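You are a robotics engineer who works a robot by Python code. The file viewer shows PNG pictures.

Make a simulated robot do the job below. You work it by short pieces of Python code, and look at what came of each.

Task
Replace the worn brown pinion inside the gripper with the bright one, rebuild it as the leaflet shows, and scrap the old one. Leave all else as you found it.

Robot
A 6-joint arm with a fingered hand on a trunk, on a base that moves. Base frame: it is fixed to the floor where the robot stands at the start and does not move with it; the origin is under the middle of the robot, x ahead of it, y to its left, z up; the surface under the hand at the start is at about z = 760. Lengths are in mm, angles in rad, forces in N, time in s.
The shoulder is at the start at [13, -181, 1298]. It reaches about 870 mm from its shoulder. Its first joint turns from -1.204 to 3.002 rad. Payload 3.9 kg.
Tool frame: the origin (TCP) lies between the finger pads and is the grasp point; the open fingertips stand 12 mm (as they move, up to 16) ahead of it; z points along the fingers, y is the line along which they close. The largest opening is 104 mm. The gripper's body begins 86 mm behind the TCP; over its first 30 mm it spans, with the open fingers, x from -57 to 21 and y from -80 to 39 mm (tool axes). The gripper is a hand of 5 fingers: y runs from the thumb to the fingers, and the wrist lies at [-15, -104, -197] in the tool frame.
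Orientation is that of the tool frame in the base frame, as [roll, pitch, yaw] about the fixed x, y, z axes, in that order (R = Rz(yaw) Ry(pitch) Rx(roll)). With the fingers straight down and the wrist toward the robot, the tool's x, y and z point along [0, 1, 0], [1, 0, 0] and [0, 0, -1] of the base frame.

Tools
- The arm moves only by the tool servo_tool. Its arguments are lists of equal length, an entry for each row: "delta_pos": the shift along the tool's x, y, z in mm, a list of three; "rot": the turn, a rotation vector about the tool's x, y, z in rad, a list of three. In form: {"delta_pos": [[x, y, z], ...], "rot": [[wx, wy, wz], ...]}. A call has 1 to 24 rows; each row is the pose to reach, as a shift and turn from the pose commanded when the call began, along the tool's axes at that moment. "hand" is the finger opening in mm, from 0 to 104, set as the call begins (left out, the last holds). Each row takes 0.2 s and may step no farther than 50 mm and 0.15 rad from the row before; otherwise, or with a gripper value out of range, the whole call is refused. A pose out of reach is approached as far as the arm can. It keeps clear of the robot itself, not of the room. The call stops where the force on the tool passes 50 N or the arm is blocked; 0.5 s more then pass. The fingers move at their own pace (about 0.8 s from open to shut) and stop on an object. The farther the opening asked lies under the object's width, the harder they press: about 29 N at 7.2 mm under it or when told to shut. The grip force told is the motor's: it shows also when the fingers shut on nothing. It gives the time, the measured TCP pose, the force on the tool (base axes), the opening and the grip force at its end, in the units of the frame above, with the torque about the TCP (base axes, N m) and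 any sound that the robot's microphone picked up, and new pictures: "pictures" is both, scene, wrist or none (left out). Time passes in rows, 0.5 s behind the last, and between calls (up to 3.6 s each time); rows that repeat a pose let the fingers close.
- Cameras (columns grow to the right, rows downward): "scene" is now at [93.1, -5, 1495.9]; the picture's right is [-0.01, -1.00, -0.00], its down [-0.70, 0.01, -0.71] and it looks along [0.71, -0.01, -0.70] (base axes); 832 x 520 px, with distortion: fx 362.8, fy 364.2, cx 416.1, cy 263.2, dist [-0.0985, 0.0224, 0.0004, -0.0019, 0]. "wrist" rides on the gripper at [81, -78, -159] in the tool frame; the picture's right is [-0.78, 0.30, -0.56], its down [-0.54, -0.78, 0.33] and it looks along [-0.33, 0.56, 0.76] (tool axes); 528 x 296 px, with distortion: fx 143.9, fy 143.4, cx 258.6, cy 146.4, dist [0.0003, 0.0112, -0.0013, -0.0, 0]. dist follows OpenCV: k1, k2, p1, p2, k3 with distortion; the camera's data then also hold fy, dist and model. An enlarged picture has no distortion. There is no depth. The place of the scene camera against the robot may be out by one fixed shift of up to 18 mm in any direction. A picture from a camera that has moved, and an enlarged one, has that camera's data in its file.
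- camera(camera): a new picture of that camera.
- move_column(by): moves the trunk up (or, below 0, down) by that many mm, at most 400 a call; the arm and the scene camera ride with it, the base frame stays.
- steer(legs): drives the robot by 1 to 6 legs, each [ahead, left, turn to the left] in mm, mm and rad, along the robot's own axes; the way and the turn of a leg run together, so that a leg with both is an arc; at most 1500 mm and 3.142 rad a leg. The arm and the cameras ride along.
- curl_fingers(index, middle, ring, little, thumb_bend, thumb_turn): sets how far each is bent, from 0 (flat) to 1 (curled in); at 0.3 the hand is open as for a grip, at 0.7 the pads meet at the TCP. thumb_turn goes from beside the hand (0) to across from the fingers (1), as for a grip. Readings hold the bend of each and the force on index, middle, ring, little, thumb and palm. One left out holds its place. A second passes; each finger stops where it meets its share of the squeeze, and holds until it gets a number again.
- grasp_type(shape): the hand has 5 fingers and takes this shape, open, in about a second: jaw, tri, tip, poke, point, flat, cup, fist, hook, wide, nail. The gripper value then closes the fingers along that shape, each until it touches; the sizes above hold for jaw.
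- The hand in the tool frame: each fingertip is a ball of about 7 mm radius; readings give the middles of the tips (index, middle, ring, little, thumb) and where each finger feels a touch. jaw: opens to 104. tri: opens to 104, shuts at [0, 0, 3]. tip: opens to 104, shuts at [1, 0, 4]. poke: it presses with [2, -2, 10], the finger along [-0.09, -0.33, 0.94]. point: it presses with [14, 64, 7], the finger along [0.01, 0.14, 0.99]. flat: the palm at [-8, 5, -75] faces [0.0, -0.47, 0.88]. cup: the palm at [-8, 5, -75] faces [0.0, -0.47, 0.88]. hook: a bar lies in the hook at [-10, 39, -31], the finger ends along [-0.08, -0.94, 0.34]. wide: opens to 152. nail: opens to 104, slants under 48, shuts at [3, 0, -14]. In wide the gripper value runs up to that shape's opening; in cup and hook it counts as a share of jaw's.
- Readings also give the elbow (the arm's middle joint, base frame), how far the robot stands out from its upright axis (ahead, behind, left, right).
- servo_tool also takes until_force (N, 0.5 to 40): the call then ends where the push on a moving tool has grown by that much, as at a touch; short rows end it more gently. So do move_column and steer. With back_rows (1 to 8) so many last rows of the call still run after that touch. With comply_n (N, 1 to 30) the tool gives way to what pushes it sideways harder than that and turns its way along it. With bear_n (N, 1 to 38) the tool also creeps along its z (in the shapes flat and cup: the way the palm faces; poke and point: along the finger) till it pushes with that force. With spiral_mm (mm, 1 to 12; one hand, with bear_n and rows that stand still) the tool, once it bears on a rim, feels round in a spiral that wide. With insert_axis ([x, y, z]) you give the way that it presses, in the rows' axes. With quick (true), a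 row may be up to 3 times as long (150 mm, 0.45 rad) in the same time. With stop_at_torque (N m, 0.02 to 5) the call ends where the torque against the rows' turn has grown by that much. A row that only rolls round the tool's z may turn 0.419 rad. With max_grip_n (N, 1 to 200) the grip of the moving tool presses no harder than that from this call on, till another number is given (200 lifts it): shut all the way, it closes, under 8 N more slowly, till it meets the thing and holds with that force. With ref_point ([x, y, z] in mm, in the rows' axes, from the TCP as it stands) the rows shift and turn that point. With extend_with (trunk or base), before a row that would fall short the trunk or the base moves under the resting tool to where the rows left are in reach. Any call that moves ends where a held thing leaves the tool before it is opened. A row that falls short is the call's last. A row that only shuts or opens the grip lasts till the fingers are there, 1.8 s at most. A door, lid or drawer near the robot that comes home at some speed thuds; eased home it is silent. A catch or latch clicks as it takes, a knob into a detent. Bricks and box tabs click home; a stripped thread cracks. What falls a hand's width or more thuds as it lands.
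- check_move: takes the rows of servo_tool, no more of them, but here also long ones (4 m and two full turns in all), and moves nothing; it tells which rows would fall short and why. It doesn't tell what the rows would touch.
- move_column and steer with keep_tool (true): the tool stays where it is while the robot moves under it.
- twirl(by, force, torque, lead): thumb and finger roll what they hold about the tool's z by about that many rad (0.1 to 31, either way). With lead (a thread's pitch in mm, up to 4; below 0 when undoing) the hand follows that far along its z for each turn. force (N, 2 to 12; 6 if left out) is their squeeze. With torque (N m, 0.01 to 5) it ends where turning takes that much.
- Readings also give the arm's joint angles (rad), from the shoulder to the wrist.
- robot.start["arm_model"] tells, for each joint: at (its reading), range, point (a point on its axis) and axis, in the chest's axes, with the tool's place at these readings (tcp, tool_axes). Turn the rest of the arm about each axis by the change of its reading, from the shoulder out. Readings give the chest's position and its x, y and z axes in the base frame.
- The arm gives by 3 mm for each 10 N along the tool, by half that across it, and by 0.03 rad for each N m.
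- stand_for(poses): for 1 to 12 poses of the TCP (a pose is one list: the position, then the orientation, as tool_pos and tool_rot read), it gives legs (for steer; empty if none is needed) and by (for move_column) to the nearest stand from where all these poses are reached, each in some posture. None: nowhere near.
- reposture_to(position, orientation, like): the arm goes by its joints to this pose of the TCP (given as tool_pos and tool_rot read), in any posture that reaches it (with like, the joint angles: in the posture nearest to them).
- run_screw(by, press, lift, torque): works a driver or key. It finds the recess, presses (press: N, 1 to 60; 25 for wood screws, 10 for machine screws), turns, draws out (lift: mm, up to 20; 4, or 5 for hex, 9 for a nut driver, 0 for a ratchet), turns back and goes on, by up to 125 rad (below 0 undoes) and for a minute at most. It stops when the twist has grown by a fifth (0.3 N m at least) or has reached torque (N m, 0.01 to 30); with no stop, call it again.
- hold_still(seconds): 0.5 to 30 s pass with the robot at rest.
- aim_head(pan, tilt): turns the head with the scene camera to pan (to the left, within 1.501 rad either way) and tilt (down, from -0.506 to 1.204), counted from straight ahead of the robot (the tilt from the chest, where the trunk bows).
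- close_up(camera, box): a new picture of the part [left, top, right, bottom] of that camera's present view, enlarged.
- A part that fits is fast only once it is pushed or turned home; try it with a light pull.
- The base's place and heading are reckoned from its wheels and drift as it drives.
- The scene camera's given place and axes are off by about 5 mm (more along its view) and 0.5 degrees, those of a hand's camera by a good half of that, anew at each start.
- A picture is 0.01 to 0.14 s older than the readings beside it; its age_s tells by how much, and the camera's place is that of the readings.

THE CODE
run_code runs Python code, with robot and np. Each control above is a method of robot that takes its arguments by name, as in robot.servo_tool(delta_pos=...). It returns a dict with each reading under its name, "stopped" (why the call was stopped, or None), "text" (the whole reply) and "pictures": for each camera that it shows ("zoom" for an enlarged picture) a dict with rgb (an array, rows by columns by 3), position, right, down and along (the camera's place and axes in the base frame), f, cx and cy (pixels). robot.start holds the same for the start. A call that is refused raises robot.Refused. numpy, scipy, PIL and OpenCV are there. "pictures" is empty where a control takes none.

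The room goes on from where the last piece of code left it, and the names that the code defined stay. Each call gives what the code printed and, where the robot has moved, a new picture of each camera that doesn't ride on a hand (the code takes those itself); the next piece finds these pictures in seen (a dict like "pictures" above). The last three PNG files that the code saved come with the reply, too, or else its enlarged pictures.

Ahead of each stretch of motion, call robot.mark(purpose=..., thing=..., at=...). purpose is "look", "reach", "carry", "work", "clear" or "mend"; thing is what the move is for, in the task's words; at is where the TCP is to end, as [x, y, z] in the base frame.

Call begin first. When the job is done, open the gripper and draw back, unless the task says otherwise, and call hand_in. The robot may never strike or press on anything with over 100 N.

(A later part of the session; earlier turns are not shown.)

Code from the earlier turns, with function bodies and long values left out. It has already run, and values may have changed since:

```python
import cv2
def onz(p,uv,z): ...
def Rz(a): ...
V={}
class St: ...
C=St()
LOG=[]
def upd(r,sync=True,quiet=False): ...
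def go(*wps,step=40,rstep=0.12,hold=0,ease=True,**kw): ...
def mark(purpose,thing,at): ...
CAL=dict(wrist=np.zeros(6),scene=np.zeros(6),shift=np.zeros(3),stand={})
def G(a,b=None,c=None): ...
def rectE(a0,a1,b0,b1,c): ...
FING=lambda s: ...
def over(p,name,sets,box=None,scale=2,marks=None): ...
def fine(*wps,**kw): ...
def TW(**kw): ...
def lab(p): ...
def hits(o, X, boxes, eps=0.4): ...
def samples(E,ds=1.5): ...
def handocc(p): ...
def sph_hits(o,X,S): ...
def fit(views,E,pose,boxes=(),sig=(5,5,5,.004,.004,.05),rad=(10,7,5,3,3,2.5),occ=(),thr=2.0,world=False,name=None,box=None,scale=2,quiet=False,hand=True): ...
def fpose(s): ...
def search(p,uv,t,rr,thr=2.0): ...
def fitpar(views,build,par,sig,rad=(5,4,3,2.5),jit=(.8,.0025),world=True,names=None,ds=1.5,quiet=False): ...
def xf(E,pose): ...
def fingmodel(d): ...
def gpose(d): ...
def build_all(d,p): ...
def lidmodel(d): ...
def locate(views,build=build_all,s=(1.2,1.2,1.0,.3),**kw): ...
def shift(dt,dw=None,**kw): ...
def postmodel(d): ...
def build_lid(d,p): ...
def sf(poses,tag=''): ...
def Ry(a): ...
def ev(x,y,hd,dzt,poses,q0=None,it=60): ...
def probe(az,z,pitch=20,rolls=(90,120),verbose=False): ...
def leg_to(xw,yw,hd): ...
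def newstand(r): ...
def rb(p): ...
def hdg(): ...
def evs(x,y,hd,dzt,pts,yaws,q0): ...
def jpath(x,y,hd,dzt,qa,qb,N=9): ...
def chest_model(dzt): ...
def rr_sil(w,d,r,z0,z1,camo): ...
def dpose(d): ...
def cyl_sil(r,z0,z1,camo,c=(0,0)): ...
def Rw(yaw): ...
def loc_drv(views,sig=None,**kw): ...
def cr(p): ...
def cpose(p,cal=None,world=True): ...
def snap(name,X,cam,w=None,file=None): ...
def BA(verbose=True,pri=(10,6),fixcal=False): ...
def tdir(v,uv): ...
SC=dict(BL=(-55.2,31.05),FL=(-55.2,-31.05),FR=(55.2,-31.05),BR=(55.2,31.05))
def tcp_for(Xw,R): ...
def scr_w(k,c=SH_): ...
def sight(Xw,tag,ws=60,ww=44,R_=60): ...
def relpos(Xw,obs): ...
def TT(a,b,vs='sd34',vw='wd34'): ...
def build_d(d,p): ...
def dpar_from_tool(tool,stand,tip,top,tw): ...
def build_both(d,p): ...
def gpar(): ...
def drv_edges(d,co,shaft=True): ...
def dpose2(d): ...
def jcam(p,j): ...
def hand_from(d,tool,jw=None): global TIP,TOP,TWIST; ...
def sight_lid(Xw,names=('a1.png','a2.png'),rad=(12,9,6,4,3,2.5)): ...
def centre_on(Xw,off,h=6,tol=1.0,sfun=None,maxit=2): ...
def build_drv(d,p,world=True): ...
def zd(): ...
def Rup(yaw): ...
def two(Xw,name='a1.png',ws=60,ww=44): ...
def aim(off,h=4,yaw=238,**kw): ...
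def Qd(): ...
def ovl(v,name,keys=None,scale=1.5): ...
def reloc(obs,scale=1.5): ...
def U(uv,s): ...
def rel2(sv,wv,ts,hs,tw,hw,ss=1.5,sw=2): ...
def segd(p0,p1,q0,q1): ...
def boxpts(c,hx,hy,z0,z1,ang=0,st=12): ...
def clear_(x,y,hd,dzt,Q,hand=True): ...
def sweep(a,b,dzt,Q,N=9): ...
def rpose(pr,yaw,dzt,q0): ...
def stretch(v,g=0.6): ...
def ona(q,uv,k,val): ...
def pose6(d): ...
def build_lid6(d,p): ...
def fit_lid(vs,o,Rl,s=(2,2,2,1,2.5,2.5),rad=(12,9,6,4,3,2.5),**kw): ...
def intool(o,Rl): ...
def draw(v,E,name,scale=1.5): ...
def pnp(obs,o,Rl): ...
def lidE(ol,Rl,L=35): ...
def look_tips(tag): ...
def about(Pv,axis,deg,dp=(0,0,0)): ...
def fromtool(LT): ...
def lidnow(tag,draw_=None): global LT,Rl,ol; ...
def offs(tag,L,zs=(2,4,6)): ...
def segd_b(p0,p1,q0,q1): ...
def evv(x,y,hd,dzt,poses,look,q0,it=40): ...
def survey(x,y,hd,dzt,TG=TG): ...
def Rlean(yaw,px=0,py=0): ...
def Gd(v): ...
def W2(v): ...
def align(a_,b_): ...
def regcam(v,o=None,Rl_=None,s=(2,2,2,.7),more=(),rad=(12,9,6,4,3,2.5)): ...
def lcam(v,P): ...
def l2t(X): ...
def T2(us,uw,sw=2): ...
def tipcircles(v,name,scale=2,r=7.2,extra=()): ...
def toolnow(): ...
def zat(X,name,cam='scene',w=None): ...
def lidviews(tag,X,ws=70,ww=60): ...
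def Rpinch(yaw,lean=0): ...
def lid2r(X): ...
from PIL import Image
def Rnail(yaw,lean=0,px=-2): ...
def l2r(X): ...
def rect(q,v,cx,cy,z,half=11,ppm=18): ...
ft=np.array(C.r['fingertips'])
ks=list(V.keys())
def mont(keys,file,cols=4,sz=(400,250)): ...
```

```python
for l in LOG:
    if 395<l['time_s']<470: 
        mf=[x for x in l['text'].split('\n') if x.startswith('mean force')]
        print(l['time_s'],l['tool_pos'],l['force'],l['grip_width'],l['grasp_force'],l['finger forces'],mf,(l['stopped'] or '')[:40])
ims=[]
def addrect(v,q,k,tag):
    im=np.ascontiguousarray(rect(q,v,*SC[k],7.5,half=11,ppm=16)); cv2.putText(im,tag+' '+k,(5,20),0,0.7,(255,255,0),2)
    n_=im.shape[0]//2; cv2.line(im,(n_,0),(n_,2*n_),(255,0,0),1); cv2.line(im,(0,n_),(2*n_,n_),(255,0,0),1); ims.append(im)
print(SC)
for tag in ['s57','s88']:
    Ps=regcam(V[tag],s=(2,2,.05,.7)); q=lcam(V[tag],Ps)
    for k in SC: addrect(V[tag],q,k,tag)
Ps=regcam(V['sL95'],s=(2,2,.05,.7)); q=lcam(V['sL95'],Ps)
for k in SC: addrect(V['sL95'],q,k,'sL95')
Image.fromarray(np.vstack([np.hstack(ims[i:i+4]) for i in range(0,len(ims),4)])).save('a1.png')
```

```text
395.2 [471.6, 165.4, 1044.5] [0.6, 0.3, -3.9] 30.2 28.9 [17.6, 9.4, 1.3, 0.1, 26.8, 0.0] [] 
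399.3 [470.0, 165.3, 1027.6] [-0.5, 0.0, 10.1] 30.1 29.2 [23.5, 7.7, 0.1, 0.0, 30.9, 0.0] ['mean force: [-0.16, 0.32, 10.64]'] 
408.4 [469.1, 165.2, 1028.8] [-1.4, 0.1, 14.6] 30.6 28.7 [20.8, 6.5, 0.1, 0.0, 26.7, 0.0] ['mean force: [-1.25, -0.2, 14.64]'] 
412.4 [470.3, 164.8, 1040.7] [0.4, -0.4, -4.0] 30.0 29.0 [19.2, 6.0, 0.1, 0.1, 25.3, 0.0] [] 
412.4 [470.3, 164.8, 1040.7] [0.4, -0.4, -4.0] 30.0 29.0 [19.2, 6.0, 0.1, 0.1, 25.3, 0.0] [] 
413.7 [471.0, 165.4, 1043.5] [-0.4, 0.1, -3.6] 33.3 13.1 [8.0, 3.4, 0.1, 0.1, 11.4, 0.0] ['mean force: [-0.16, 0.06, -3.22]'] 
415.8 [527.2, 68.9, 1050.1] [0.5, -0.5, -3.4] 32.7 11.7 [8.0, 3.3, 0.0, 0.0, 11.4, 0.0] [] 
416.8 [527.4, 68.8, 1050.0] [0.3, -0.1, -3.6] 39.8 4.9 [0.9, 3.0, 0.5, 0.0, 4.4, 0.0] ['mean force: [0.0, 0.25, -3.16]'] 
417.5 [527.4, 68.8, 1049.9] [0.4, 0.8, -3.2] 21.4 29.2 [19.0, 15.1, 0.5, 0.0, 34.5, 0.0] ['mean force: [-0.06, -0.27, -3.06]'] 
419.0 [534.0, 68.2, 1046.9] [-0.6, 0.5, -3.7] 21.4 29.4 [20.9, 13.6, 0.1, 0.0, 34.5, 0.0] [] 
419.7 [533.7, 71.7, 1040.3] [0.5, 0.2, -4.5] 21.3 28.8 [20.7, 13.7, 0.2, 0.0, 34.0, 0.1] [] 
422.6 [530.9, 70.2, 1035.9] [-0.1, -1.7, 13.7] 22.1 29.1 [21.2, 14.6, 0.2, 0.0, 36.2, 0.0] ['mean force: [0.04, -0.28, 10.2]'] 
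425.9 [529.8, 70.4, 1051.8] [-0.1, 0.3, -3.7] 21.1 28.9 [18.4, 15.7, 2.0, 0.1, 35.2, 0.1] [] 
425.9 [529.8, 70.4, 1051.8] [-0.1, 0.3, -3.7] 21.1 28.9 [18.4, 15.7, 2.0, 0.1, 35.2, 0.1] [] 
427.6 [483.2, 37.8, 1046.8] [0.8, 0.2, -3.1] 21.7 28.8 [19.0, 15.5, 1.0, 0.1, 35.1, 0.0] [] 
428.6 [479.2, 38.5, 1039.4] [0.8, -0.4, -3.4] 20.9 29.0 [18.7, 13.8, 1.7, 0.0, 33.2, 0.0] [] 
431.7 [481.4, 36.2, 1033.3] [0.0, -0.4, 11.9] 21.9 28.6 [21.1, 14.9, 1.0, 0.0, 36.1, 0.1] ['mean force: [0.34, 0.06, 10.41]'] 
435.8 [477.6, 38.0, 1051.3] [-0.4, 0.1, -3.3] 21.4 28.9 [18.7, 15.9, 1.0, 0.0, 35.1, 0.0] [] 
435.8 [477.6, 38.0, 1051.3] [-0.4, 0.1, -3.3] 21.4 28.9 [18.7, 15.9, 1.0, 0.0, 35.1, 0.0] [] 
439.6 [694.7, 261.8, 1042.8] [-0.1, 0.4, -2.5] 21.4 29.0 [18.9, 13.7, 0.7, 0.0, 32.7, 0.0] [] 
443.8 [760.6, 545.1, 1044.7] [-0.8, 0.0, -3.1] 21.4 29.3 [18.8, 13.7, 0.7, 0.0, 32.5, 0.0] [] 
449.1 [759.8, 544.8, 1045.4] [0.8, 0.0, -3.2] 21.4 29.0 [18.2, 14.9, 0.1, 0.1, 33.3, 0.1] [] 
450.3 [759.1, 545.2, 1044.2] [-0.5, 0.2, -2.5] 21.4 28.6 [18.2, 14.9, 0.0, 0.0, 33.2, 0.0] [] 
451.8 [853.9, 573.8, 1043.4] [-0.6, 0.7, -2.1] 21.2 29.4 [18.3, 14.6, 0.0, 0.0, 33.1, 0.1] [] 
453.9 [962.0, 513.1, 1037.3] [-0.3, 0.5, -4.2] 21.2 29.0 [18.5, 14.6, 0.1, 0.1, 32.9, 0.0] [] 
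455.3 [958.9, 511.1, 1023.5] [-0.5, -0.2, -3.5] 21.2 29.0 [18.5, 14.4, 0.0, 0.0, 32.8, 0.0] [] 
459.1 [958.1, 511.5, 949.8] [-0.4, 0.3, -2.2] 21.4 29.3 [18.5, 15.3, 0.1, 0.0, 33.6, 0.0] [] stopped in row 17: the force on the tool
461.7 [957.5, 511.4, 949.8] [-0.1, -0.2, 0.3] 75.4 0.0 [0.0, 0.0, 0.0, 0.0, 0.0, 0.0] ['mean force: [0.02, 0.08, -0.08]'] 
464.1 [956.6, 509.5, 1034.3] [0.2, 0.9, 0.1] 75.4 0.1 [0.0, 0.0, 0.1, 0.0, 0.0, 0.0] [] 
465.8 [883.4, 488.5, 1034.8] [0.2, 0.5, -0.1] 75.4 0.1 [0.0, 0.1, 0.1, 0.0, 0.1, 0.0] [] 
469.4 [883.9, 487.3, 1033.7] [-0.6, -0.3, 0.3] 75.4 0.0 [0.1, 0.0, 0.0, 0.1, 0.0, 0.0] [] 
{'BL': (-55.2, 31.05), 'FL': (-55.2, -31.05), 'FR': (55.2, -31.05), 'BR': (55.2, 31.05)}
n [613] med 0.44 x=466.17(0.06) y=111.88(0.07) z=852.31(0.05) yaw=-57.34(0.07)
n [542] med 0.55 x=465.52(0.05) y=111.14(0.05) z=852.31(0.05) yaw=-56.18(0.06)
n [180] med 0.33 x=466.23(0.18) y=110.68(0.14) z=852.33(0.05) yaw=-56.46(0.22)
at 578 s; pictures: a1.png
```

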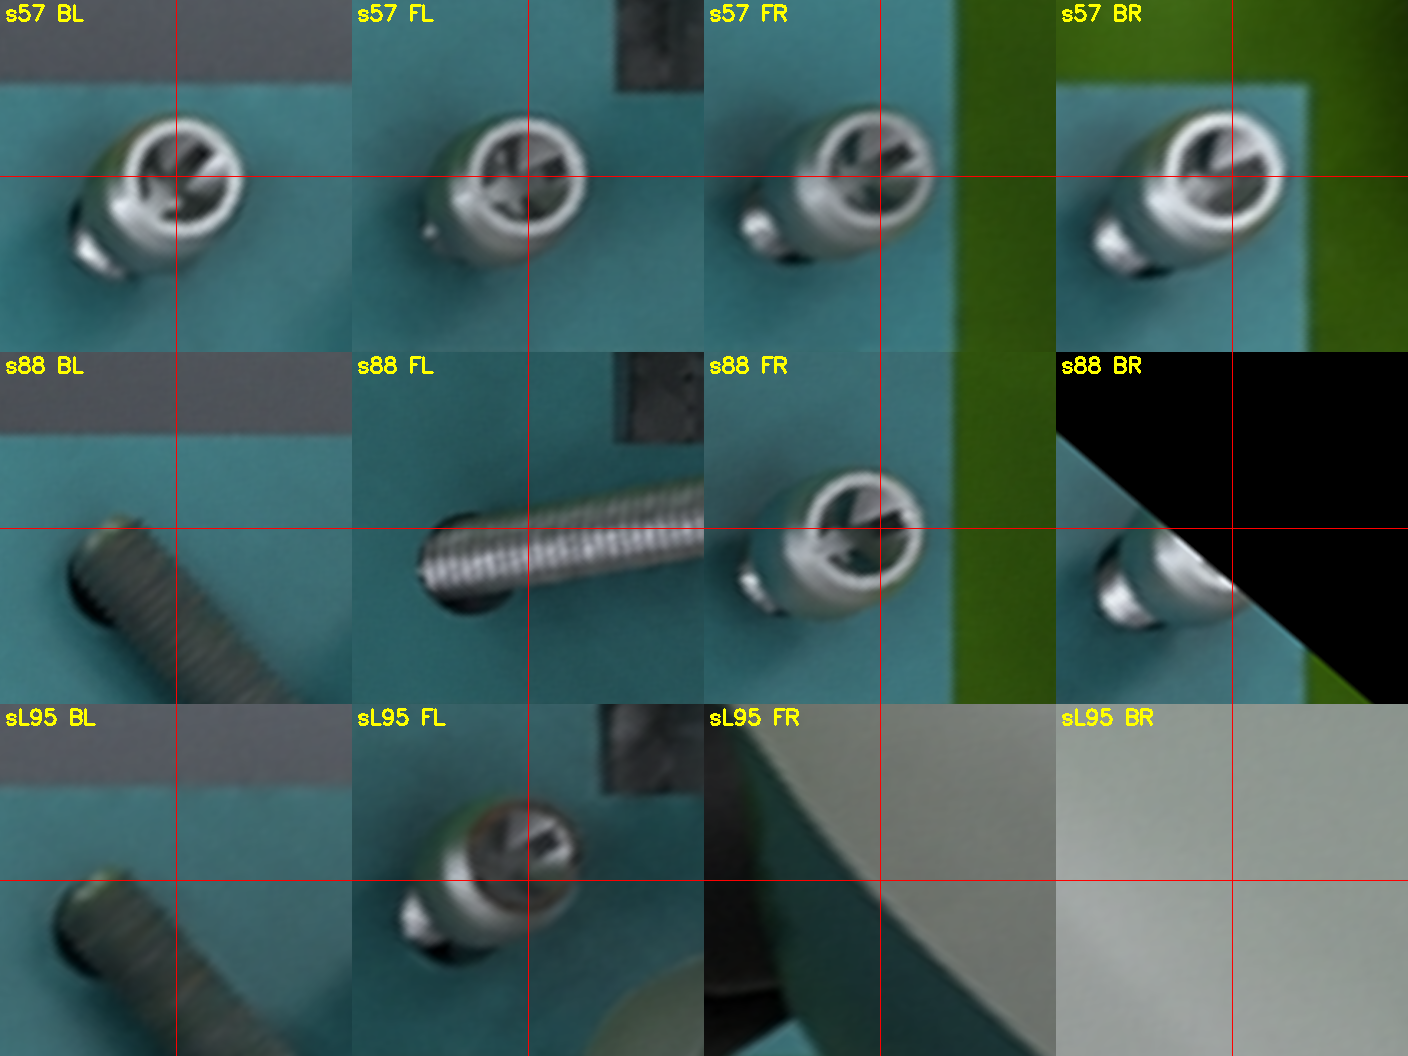

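```python
for l in LOG:
    if 478<l['time_s']<526: 
        mf=[x for x in l['text'].split('\n') if x.startswith(('mean force','sound','heard'))]
        print(l['time_s'],l['tool_pos'],l['force'],l['moment'],l['grip_width'],l['grasp_force'],mf,(l['stopped'] or '')[:60])
snd=set()
for l in LOG:
    for x in l['text'].split('\n'):
        if any(w_ in x for w_ in ('click','thud','sound','whir','crack','hum')): print(l['time_s'],x)
```

```text
480.2 [474.3, 105.3, 888.6] [-0.9, -0.1, -0.7] [0.02, 0.02, 0.0] 96.0 0.1 [] 
481.4 [468.5, 113.9, 867.9] [0.2, 0.0, 0.4] [-0.03, -0.01, 0.01] 96.0 0.1 [] 
482.7 [470.1, 114.6, 852.0] [-0.4, -0.3, 0.3] [-0.03, 0.03, 0.02] 96.0 0.0 [] 
483.3 [471.2, 113.2, 854.0] [0.2, -0.2, -0.5] [-0.02, 0.01, -0.01] 96.9 0.1 [] 
485.9 [471.7, 113.3, 854.0] [1.6, 0.2, 0.0] [0.02, -0.07, 0.1] 82.4 15.0 ['mean force: [0.87, 0.52, 0.12]'] 
488.4 [470.2, 115.1, 867.1] [1.3, -0.7, -1.4] [0.04, -0.05, 0.06] 81.3 15.2 [] 
491.2 [469.9, 114.0, 884.7] [-0.2, 0.3, -2.3] [0.02, 0.05, 0.02] 80.9 14.6 [] 
492.1 [470.9, 114.3, 879.8] [0.6, -0.2, -2.2] [0.01, 0.0, 0.0] 80.9 15.1 [] 
494.0 [469.2, 115.2, 886.3] [0.5, -0.3, -2.1] [0.02, 0.04, 0.0] 80.9 14.9 [] 
495.7 [468.6, 114.6, 878.1] [1.0, 0.7, -1.4] [0.05, 0.01, 0.05] 80.9 15.2 [] 
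498.2 [469.5, 114.6, 862.4] [1.0, 0.6, 1.1] [-0.04, -0.09, 0.02] 80.8 15.6 [] stopped in row 9: the force on the tool changed by as much a
499.8 [468.7, 115.2, 873.7] [0.1, 0.2, -0.4] [0.02, -0.01, 0.0] 80.8 15.0 [] 
501.2 [470.5, 114.2, 887.0] [0.2, -0.1, -1.6] [0.03, -0.03, -0.01] 80.8 15.0 [] 
502.4 [470.6, 113.0, 884.2] [-0.4, -0.7, -1.7] [0.06, 0.04, -0.02] 80.8 15.2 [] 
503.3 [471.7, 112.5, 881.2] [-0.2, -0.5, -2.7] [0.03, 0.0, -0.01] 80.9 14.9 [] 
504.1 [472.2, 112.4, 877.3] [-0.1, -0.7, -1.8] [0.01, 0.02, 0.0] 80.9 15.4 [] 
505.6 [473.6, 113.0, 876.9] [-0.6, -0.5, -0.2] [-0.07, -0.05, -0.01] 76.3 15.4 [] 
506.7 [473.5, 112.8, 876.6] [-1.3, -0.6, -1.2] [-0.03, 0.02, -0.09] 70.0 9.6 ['mean force: [-0.58, -0.16, -0.96]'] 
509.0 [474.3, 110.0, 873.8] [-1.1, -0.9, -0.5] [-0.04, 0.0, -0.1] 70.1 9.3 [] 
510.4 [474.3, 110.1, 873.7] [-0.2, 0.1, -0.2] [0.03, -0.02, 0.0] 76.3 0.0 ['mean force: [-0.12, -0.15, -0.19]'] 
521.7 [473.6, 112.9, 874.6] [-3.3, 5.7, 3.3] [0.04, 0.02, 0.02] 12.9 12.3 ['mean force: [-2.45, 5.81, 3.57]'] 
523.9 [472.7, 112.2, 914.1] [-0.5, 0.3, 0.6] [0.0, -0.02, -0.03] 34.1 0.1 [] 
524.8 [472.7, 112.3, 913.8] [-0.3, -0.4, -0.2] [-0.03, -0.01, 0.01] 101.7 0.0 [] 
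197.9 heard: click
at 578 s; pictures: none, as the robot has not moved
```

```python
NP=np.array([3.4,-1.5,-14.5])
RN=Rnail(138,-5,-3)
Xh=np.array([428.5,128.3,846.1])+Rnail(142,-4)@np.array([3.4,-1.8,-14.5])   # ball-centre height on the screw axis (readings)
tgt=Xh+[0,0,8]-RN@NP
mark('mend','lid screw (front left)',tgt)
r=go((C.p+[0,0,2.5],),(tgt+[0,0,1],RN),(tgt,RN),step=8,rstep=0.13,hand=17,ease=False)
lidviews('105',G(-55.2,-31.05,8))
ft=np.array(C.r['fingertips'])
for i in (0,4): print(i,ft[i],(C.tl[0]+C.tl[1]@ft[i]).round(1))
ims=[]
for tag in ['103','105']:
    Ps=regcam(V['sL'+tag],s=(2,2,.05,.7)); q=lcam(V['s'+tag],Ps); addrect(V['s'+tag],q,'FL',tag)
Image.fromarray(np.hstack(ims)).save('a3.png')
```

```text
t 579.8 pos [428.  126.3 853.8] rpy [176.99   4.93 136.48] F [0.0, 0.4, 1.0] M [-0.01, -0.01, 0.03] w 15.6 gf 0.1 ff [0.1, 0.1, 0.0, 0.1, 0.0, 0.1] stop None
   > joints allow a turn about the tool's z of: [1.047, -1.222]
   > stops so far: 2
n [153] med 0.35 x=466.25(0.21) y=110.83(0.16) z=852.33(0.05) yaw=-56.49(0.22)
n [159] med 0.23 x=468.26(0.56) y=110.54(0.20) z=853.63(0.68) yaw=-56.40(0.24)
0 [  2.1  15.3 -13.3] [-57.9 -14.7  14.3]
4 [  3.4 -15.5 -14.4] [-51.3 -44.8  13.7]
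n [136] med 0.37 x=466.17(0.23) y=110.84(0.18) z=852.33(0.05) yaw=-56.51(0.24)
n [153] med 0.35 x=466.25(0.21) y=110.83(0.16) z=852.33(0.05) yaw=-56.49(0.22)
at 580 s; pictures: scene, a1.png, a2.png, a3.png
```

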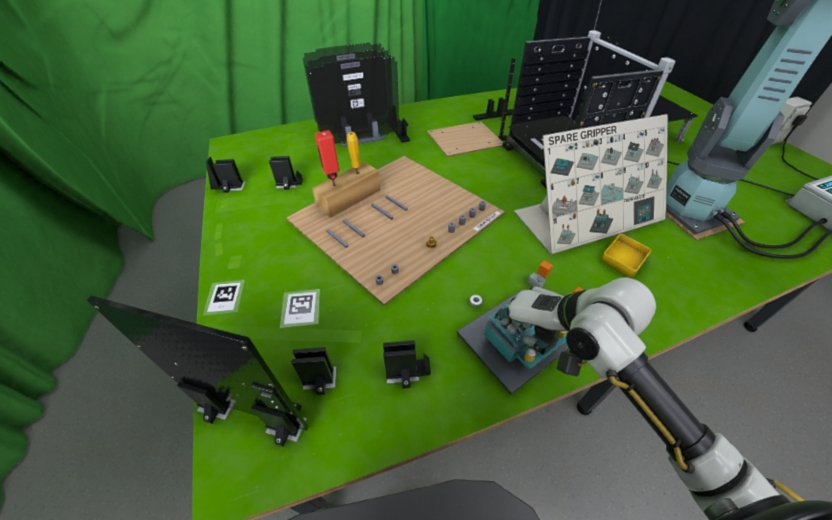

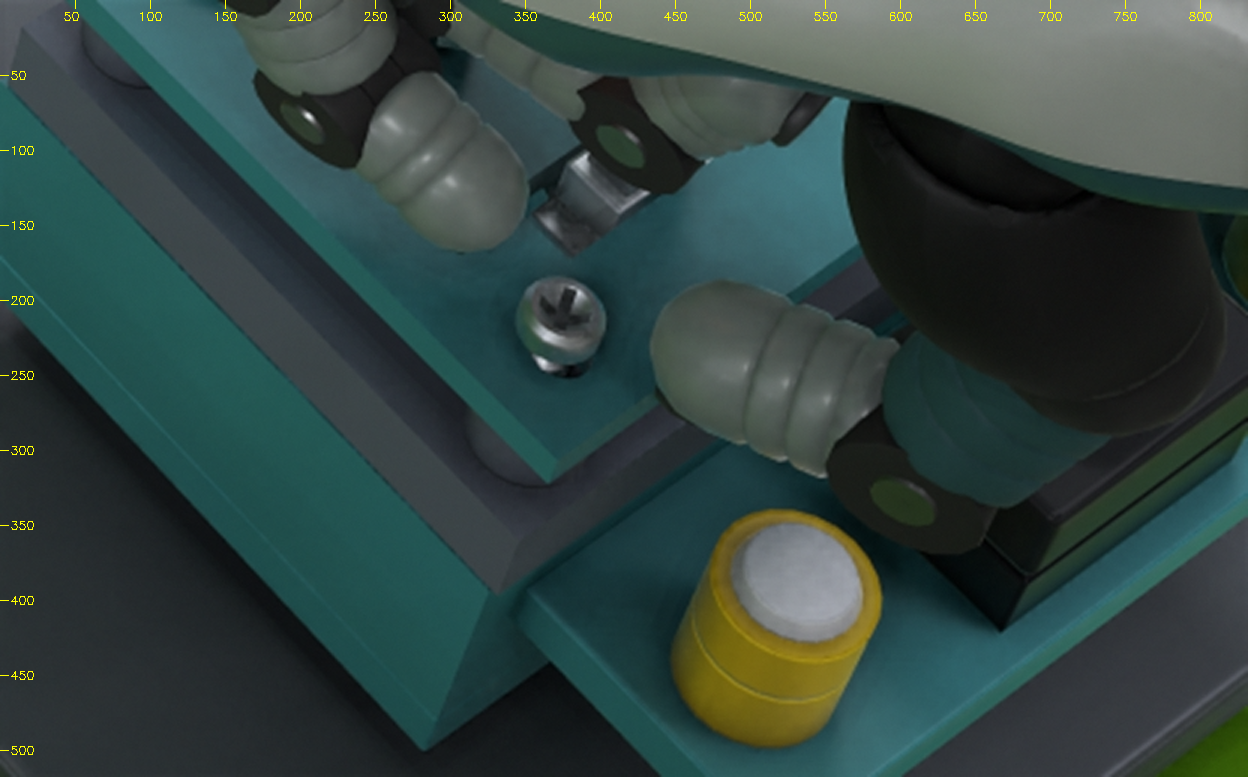

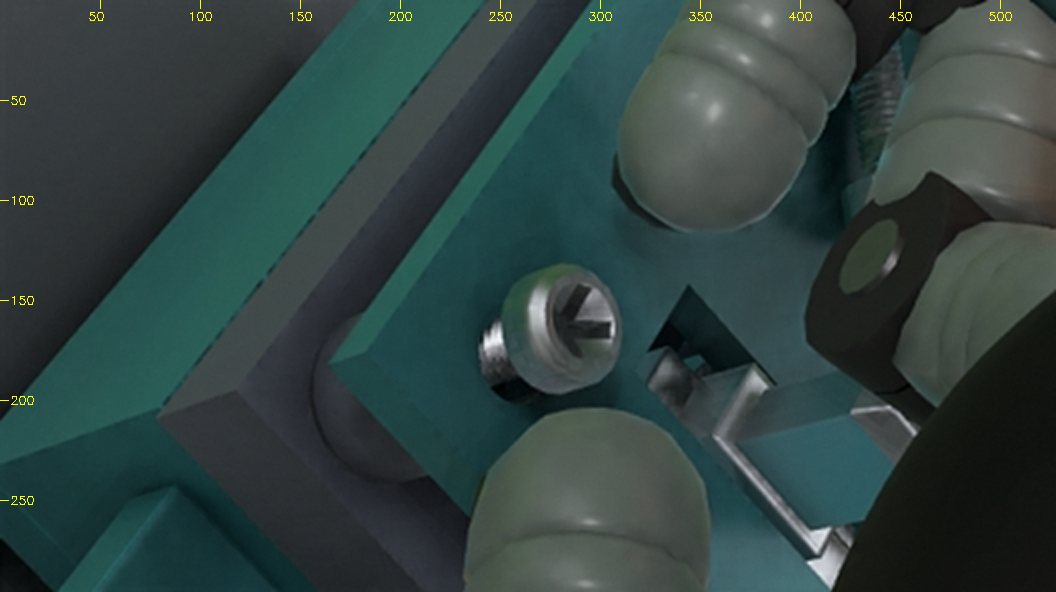

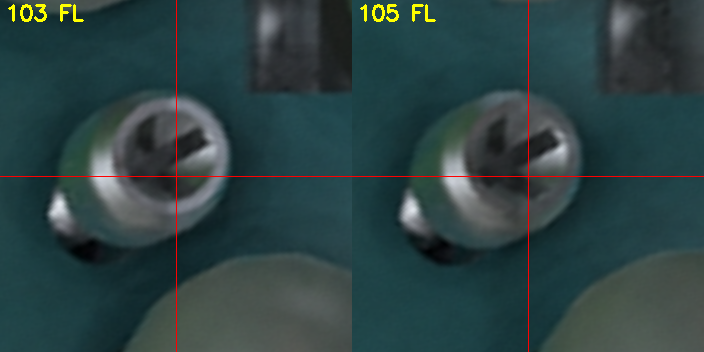

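```python
X=T2((563,310),(585,322))
RL=Rz(-CAL['stand'][C.stand][2])@C.Pw[1]
cur=C.tl[0]+C.tl[1]@NP; print(cur)
Xs=onz(C.qw,U((585,322),2),7.8); print(Xs)
d=RL@np.array([Xs[0]-cur[0],Xs[1]-cur[1],-9.5]); print(d)
mark('reach','lid screw (front left)',C.p+d)
r=go((C.p+d*[1,1,0.5],),(C.p+d,),step=2.0,until_force=2.0,ease=False)
lidviews('106',G(-55.2,-31.05,6))
ft=np.array(C.r['fingertips'])
for i in (0,4): print(i,ft[i],(C.tl[0]+C.tl[1]@ft[i]).round(1))
```

```text
lid [-55.7 -29.8   7.7] tool [ 4.4 -0.2 -7.7] err 0.4
[-54.92 -31.31  14.5 ]
[-55.37 -29.6    7.8 ]
[ 1.21  1.28 -9.5 ]
t 581.5 pos [428.6 128.7 847.5] rpy [177.04   4.87 136.13] F [-0.5, 0.3, 0.8] M [0.02, -0.01, 0.0] w 16.6 gf 0.0 ff [0.3, 0.1, 0.1, 0.0, 0.4, 0.0] stop stopped in row 5: the force on the tool changed by as much as was asked; the commanded pose now lies on the row's line, as far along as the tool got
   > touch: [[7.0, 12.3, -5.4], -, -, -, [7.0, -10.7, -7.9]]
   > joints allow a turn about the tool's z of: [1.047, -1.222]
   > stops so far: 2
   > stopped in row 5: the force on the tool changed by as much as was asked; the commanded pose now lies on the row's line, as far along as the tool got
n [138] med 0.39 x=466.20(0.24) y=110.83(0.18) z=852.33(0.05) yaw=-56.50(0.24)
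n [120] med 0.19 x=467.89(0.54) y=109.89(0.20) z=853.01(0.58) yaw=-56.38(0.28)
0 [  3.2  15.9 -13.9] [-60.1 -13.1   7.6]
4 [  3.4 -15.5 -14.4] [-52.6 -43.6   6.5]
at 581 s; pictures: scene, a1.png, a2.png
```

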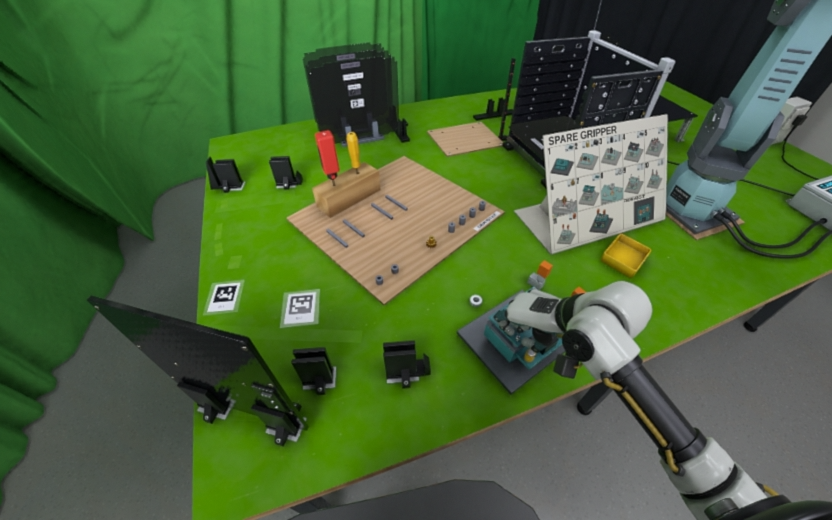

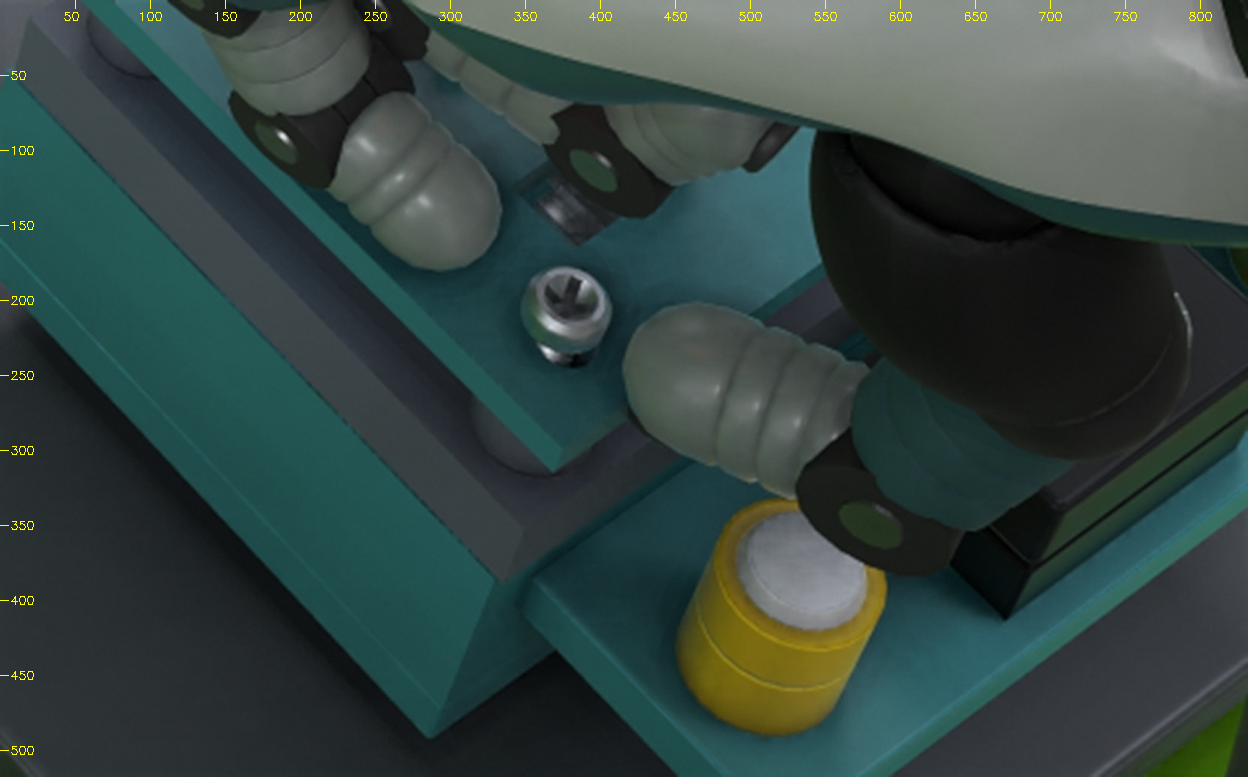

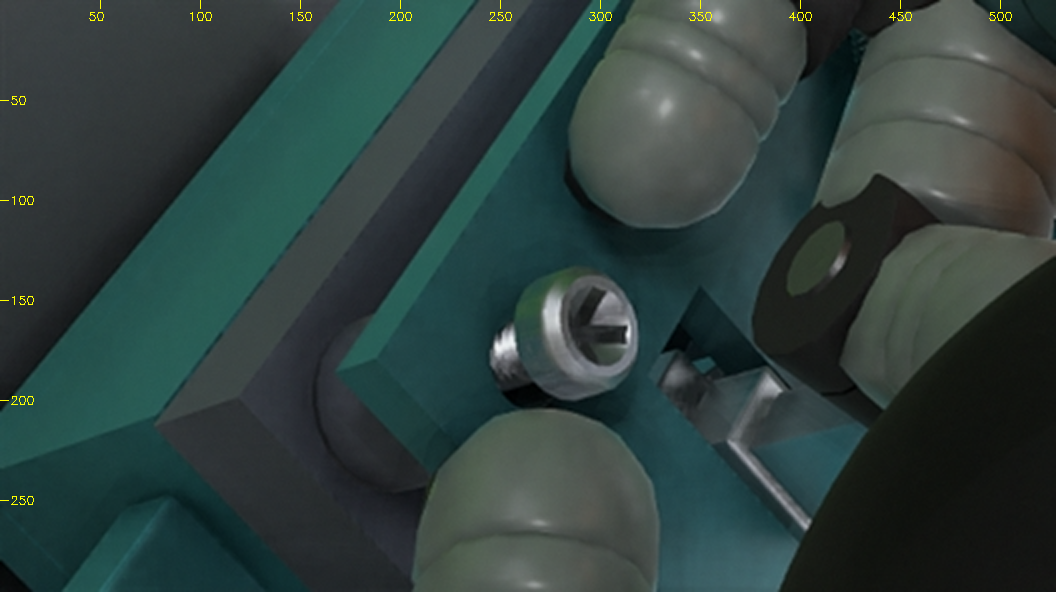

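```python
X=T2((570,298),(599,325))
r=go((C.p+C.R@[0,-0.6,0],),hold=4,hand=0,max_grip_n=12,bear_n=2.5)
ft=np.array(C.r['fingertips']); print(ft[0],ft[4])
P0=C.p.copy()
mark('work','lid screw (front left)',C.p+[0,0,3])
r=go((C.p+[0,0,3.0],),step=3,hold=3)
lidviews('107',G(-55.2,-31.05,6))
ft=np.array(C.r['fingertips'])
for i in (0,4): print(i,ft[i],(C.tl[0]+C.tl[1]@ft[i]).round(1))
```

```text
lid [-56.  -30.    8.4] tool [  3.3  -1.4 -15.6] err 0.3
t 584.0 pos [428.1 129.6 847.4] rpy [176.87   4.93 136.02] F [-0.8, -0.3, 2.8] M [0.02, -0.06, -0.02] w 3.0 gf 12.2 ff [8.9, 0.0, 0.0, 0.0, 9.3, 0.0] stop None
   > mean force: [0.28, 0.23, 3.43]
   > touch: [[2.4, 1.9, -8.9], -, -, -, [3.3, -5.0, -15.9]]
   > joints allow a turn about the tool's z of: [1.047, -1.222]
   > stops so far: 2
[  4.2   7.9 -13.8] [  2.1  -9.8 -15.3]
t 585.0 pos [427.8 128.2 848.9] rpy [176.87   4.93 136.02] F [1.2, -1.7, 0.6] M [0.03, -0.02, -0.03] w 1.0 gf 11.5 ff [9.1, 0.0, 0.1, 0.0, 12.6, 0.1] stop None
   > mean force: [0.19, -0.45, 0.34]
   > touch: [[4.5, 1.8, -7.5], -, -, -, [3.8, -3.5, -12.3]]
   > joints allow a turn about the tool's z of: [1.047, -1.222]
   > stops so far: 2
n [134] med 0.40 x=466.22(0.24) y=110.80(0.18) z=852.33(0.05) yaw=-56.49(0.23)
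n [120] med 0.21 x=466.06(0.55) y=111.71(0.22) z=853.81(0.62) yaw=-56.36(0.23)
0 [  7.    6.6 -12.7] [-58.1 -22.9   5.6]
4 [  2.6  -9.1 -16. ] [-50.2 -37.3   8.5]
at 585 s; pictures: scene, a1.png, a2.png
```

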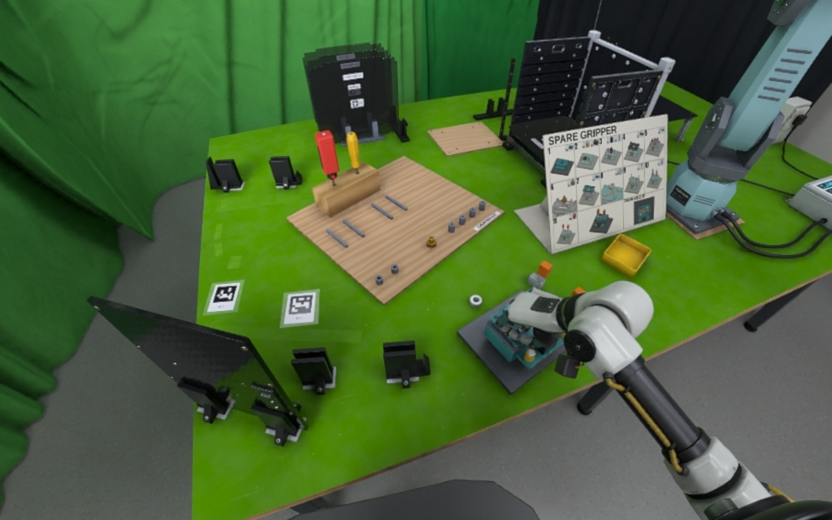

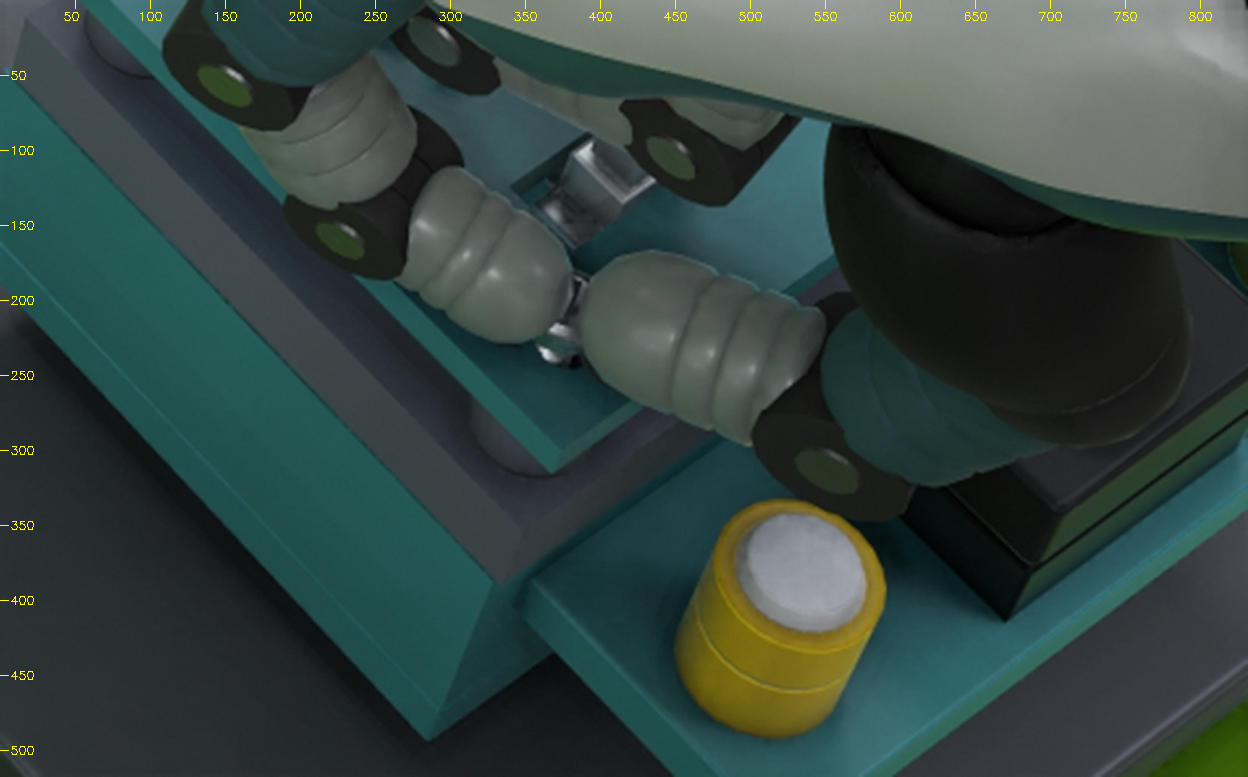

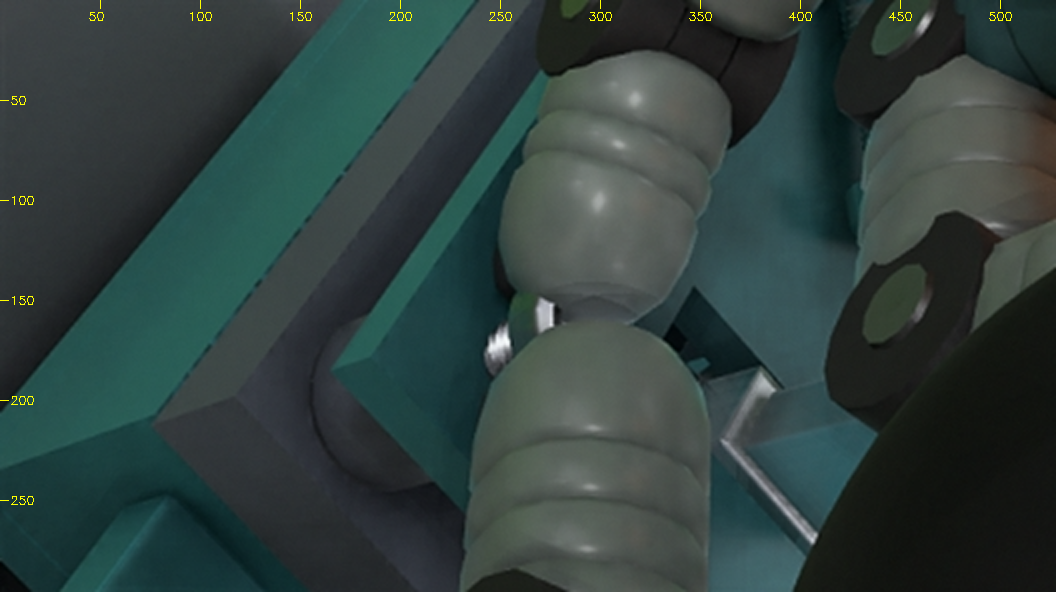

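```python
r=go((C.p+[0,0,3.0],),step=3,hold=3)
lidviews('108',G(-55.2,-31.05,6))
ft=np.array(C.r['fingertips'])
for i in (0,4): print(i,ft[i],(C.tl[0]+C.tl[1]@ft[i]).round(1))
```

```text
t 586.9 pos [428.3 127.1 852.5] rpy [177.1    4.93 136.02] F [-0.6, 1.9, 0.7] M [0.02, 0.0, 0.03] w 1.7 gf 4.8 ff [9.6, 0.0, 0.0, 0.0, 5.6, 0.1] stop None
   > mean force: [-0.83, 0.47, -0.68]
   > touch: [[1.4, 2.6, -10.1], -, -, -, [2.7, -5.0, -12.8]]
   > joints allow a turn about the tool's z of: [1.047, -1.222]
   > stops so far: 2
n [141] med 0.34 x=466.33(0.23) y=110.83(0.17) z=852.33(0.05) yaw=-56.50(0.23)
n [171] med 0.22 x=467.73(0.51) y=111.62(0.18) z=852.67(0.63) yaw=-56.41(0.21)
0 [  3.9   5.7 -13.6] [-57.5 -24.   12. ]
4 [  3.9 -10.3 -16.1] [-53.7 -39.6  13.6]
at 587 s; pictures: scene, a1.png, a2.png
```

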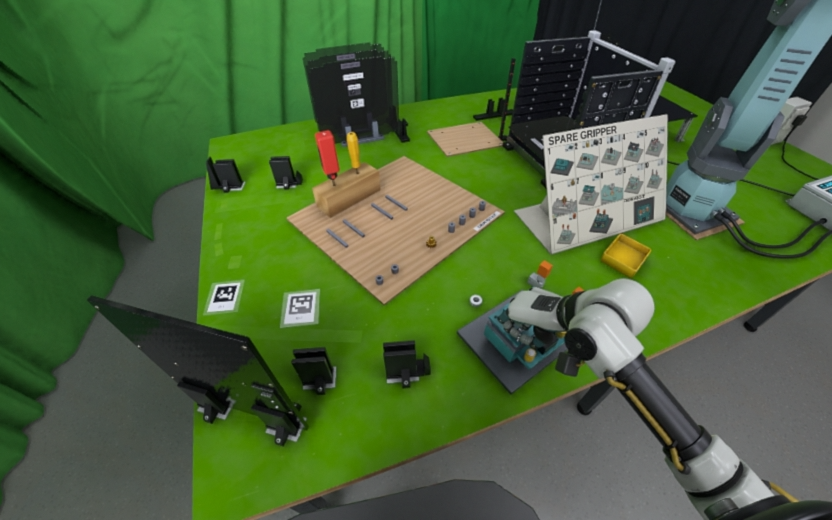

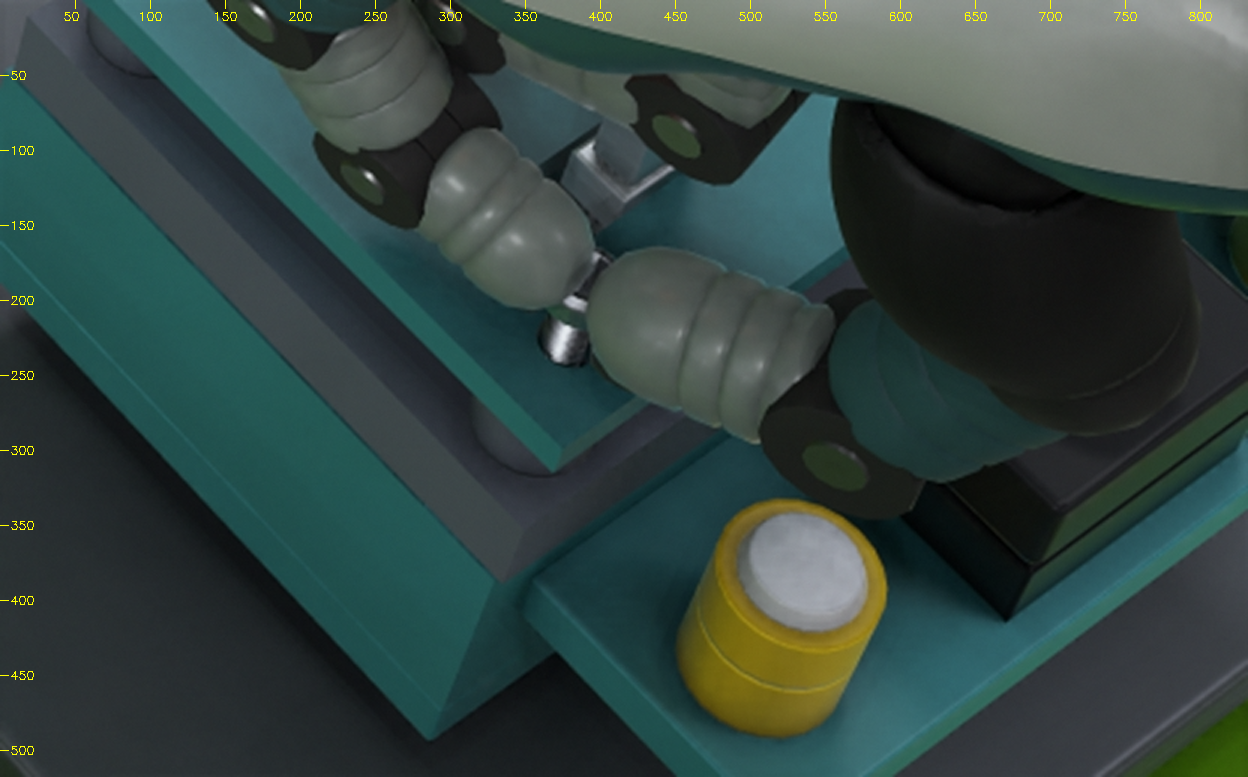

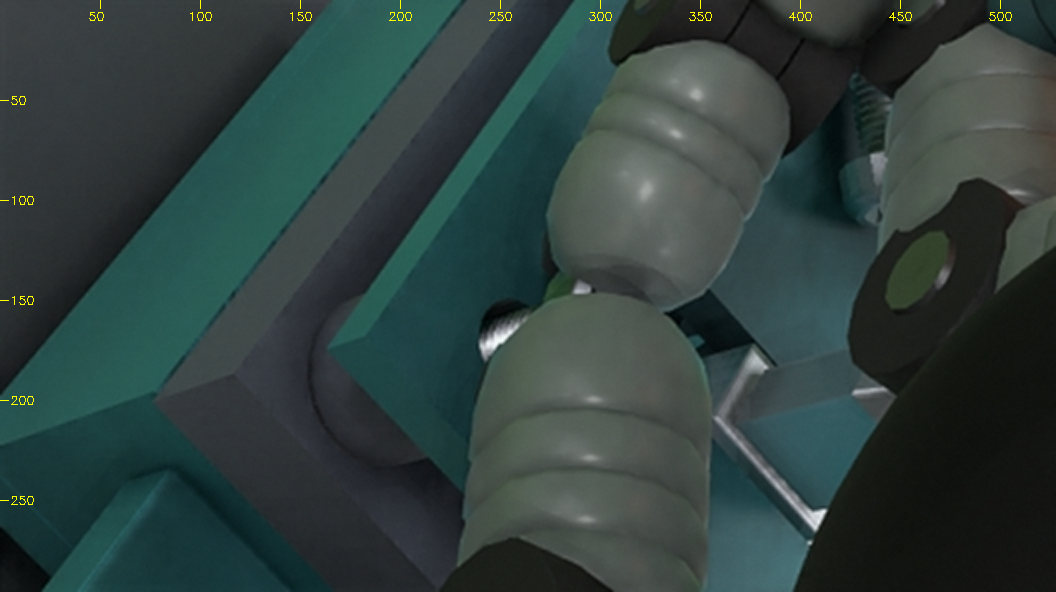

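```python
mark('carry','lid screw (front left)',C.p+[0,0,40])
r=go((C.p+[0.0,0.6,40.0],),step=6)
lidviews('109',G(-55.2,-31.05,28),ws=90,ww=90)
ft=np.array(C.r['fingertips'])
for i in (0,4): print(i,ft[i],(C.tl[0]+C.tl[1]@ft[i]).round(1))
```

```text
t 589.0 pos [429.4 127.7 892. ] rpy [177.1    4.93 136.02] F [-0.2, -0.2, -0.7] M [0.01, -0.05, -0.02] w 1.5 gf 5.0 ff [4.4, 0.1, 0.1, 0.1, 3.5, 0.0] stop None
   > touch: [[1.2, 0.7, -9.2], -, -, -, [2.9, -4.4, -13.8]]
   > joints allow a turn about the tool's z of: [1.047, -1.222]
   > stops so far: 2
n [223] med 0.36 x=466.49(0.15) y=110.81(0.12) z=852.33(0.05) yaw=-56.49(0.20)
n [260] med 0.15 x=468.62(0.52) y=110.56(0.16) z=852.81(0.82) yaw=-56.47(0.17)
0 [  4.3   6.2 -13.6] [-57.6 -22.9  51.6]
4 [  3.9  -8.9 -15.8] [-53.6 -37.6  53.1]
at 589 s; pictures: scene, a1.png, a2.png
```

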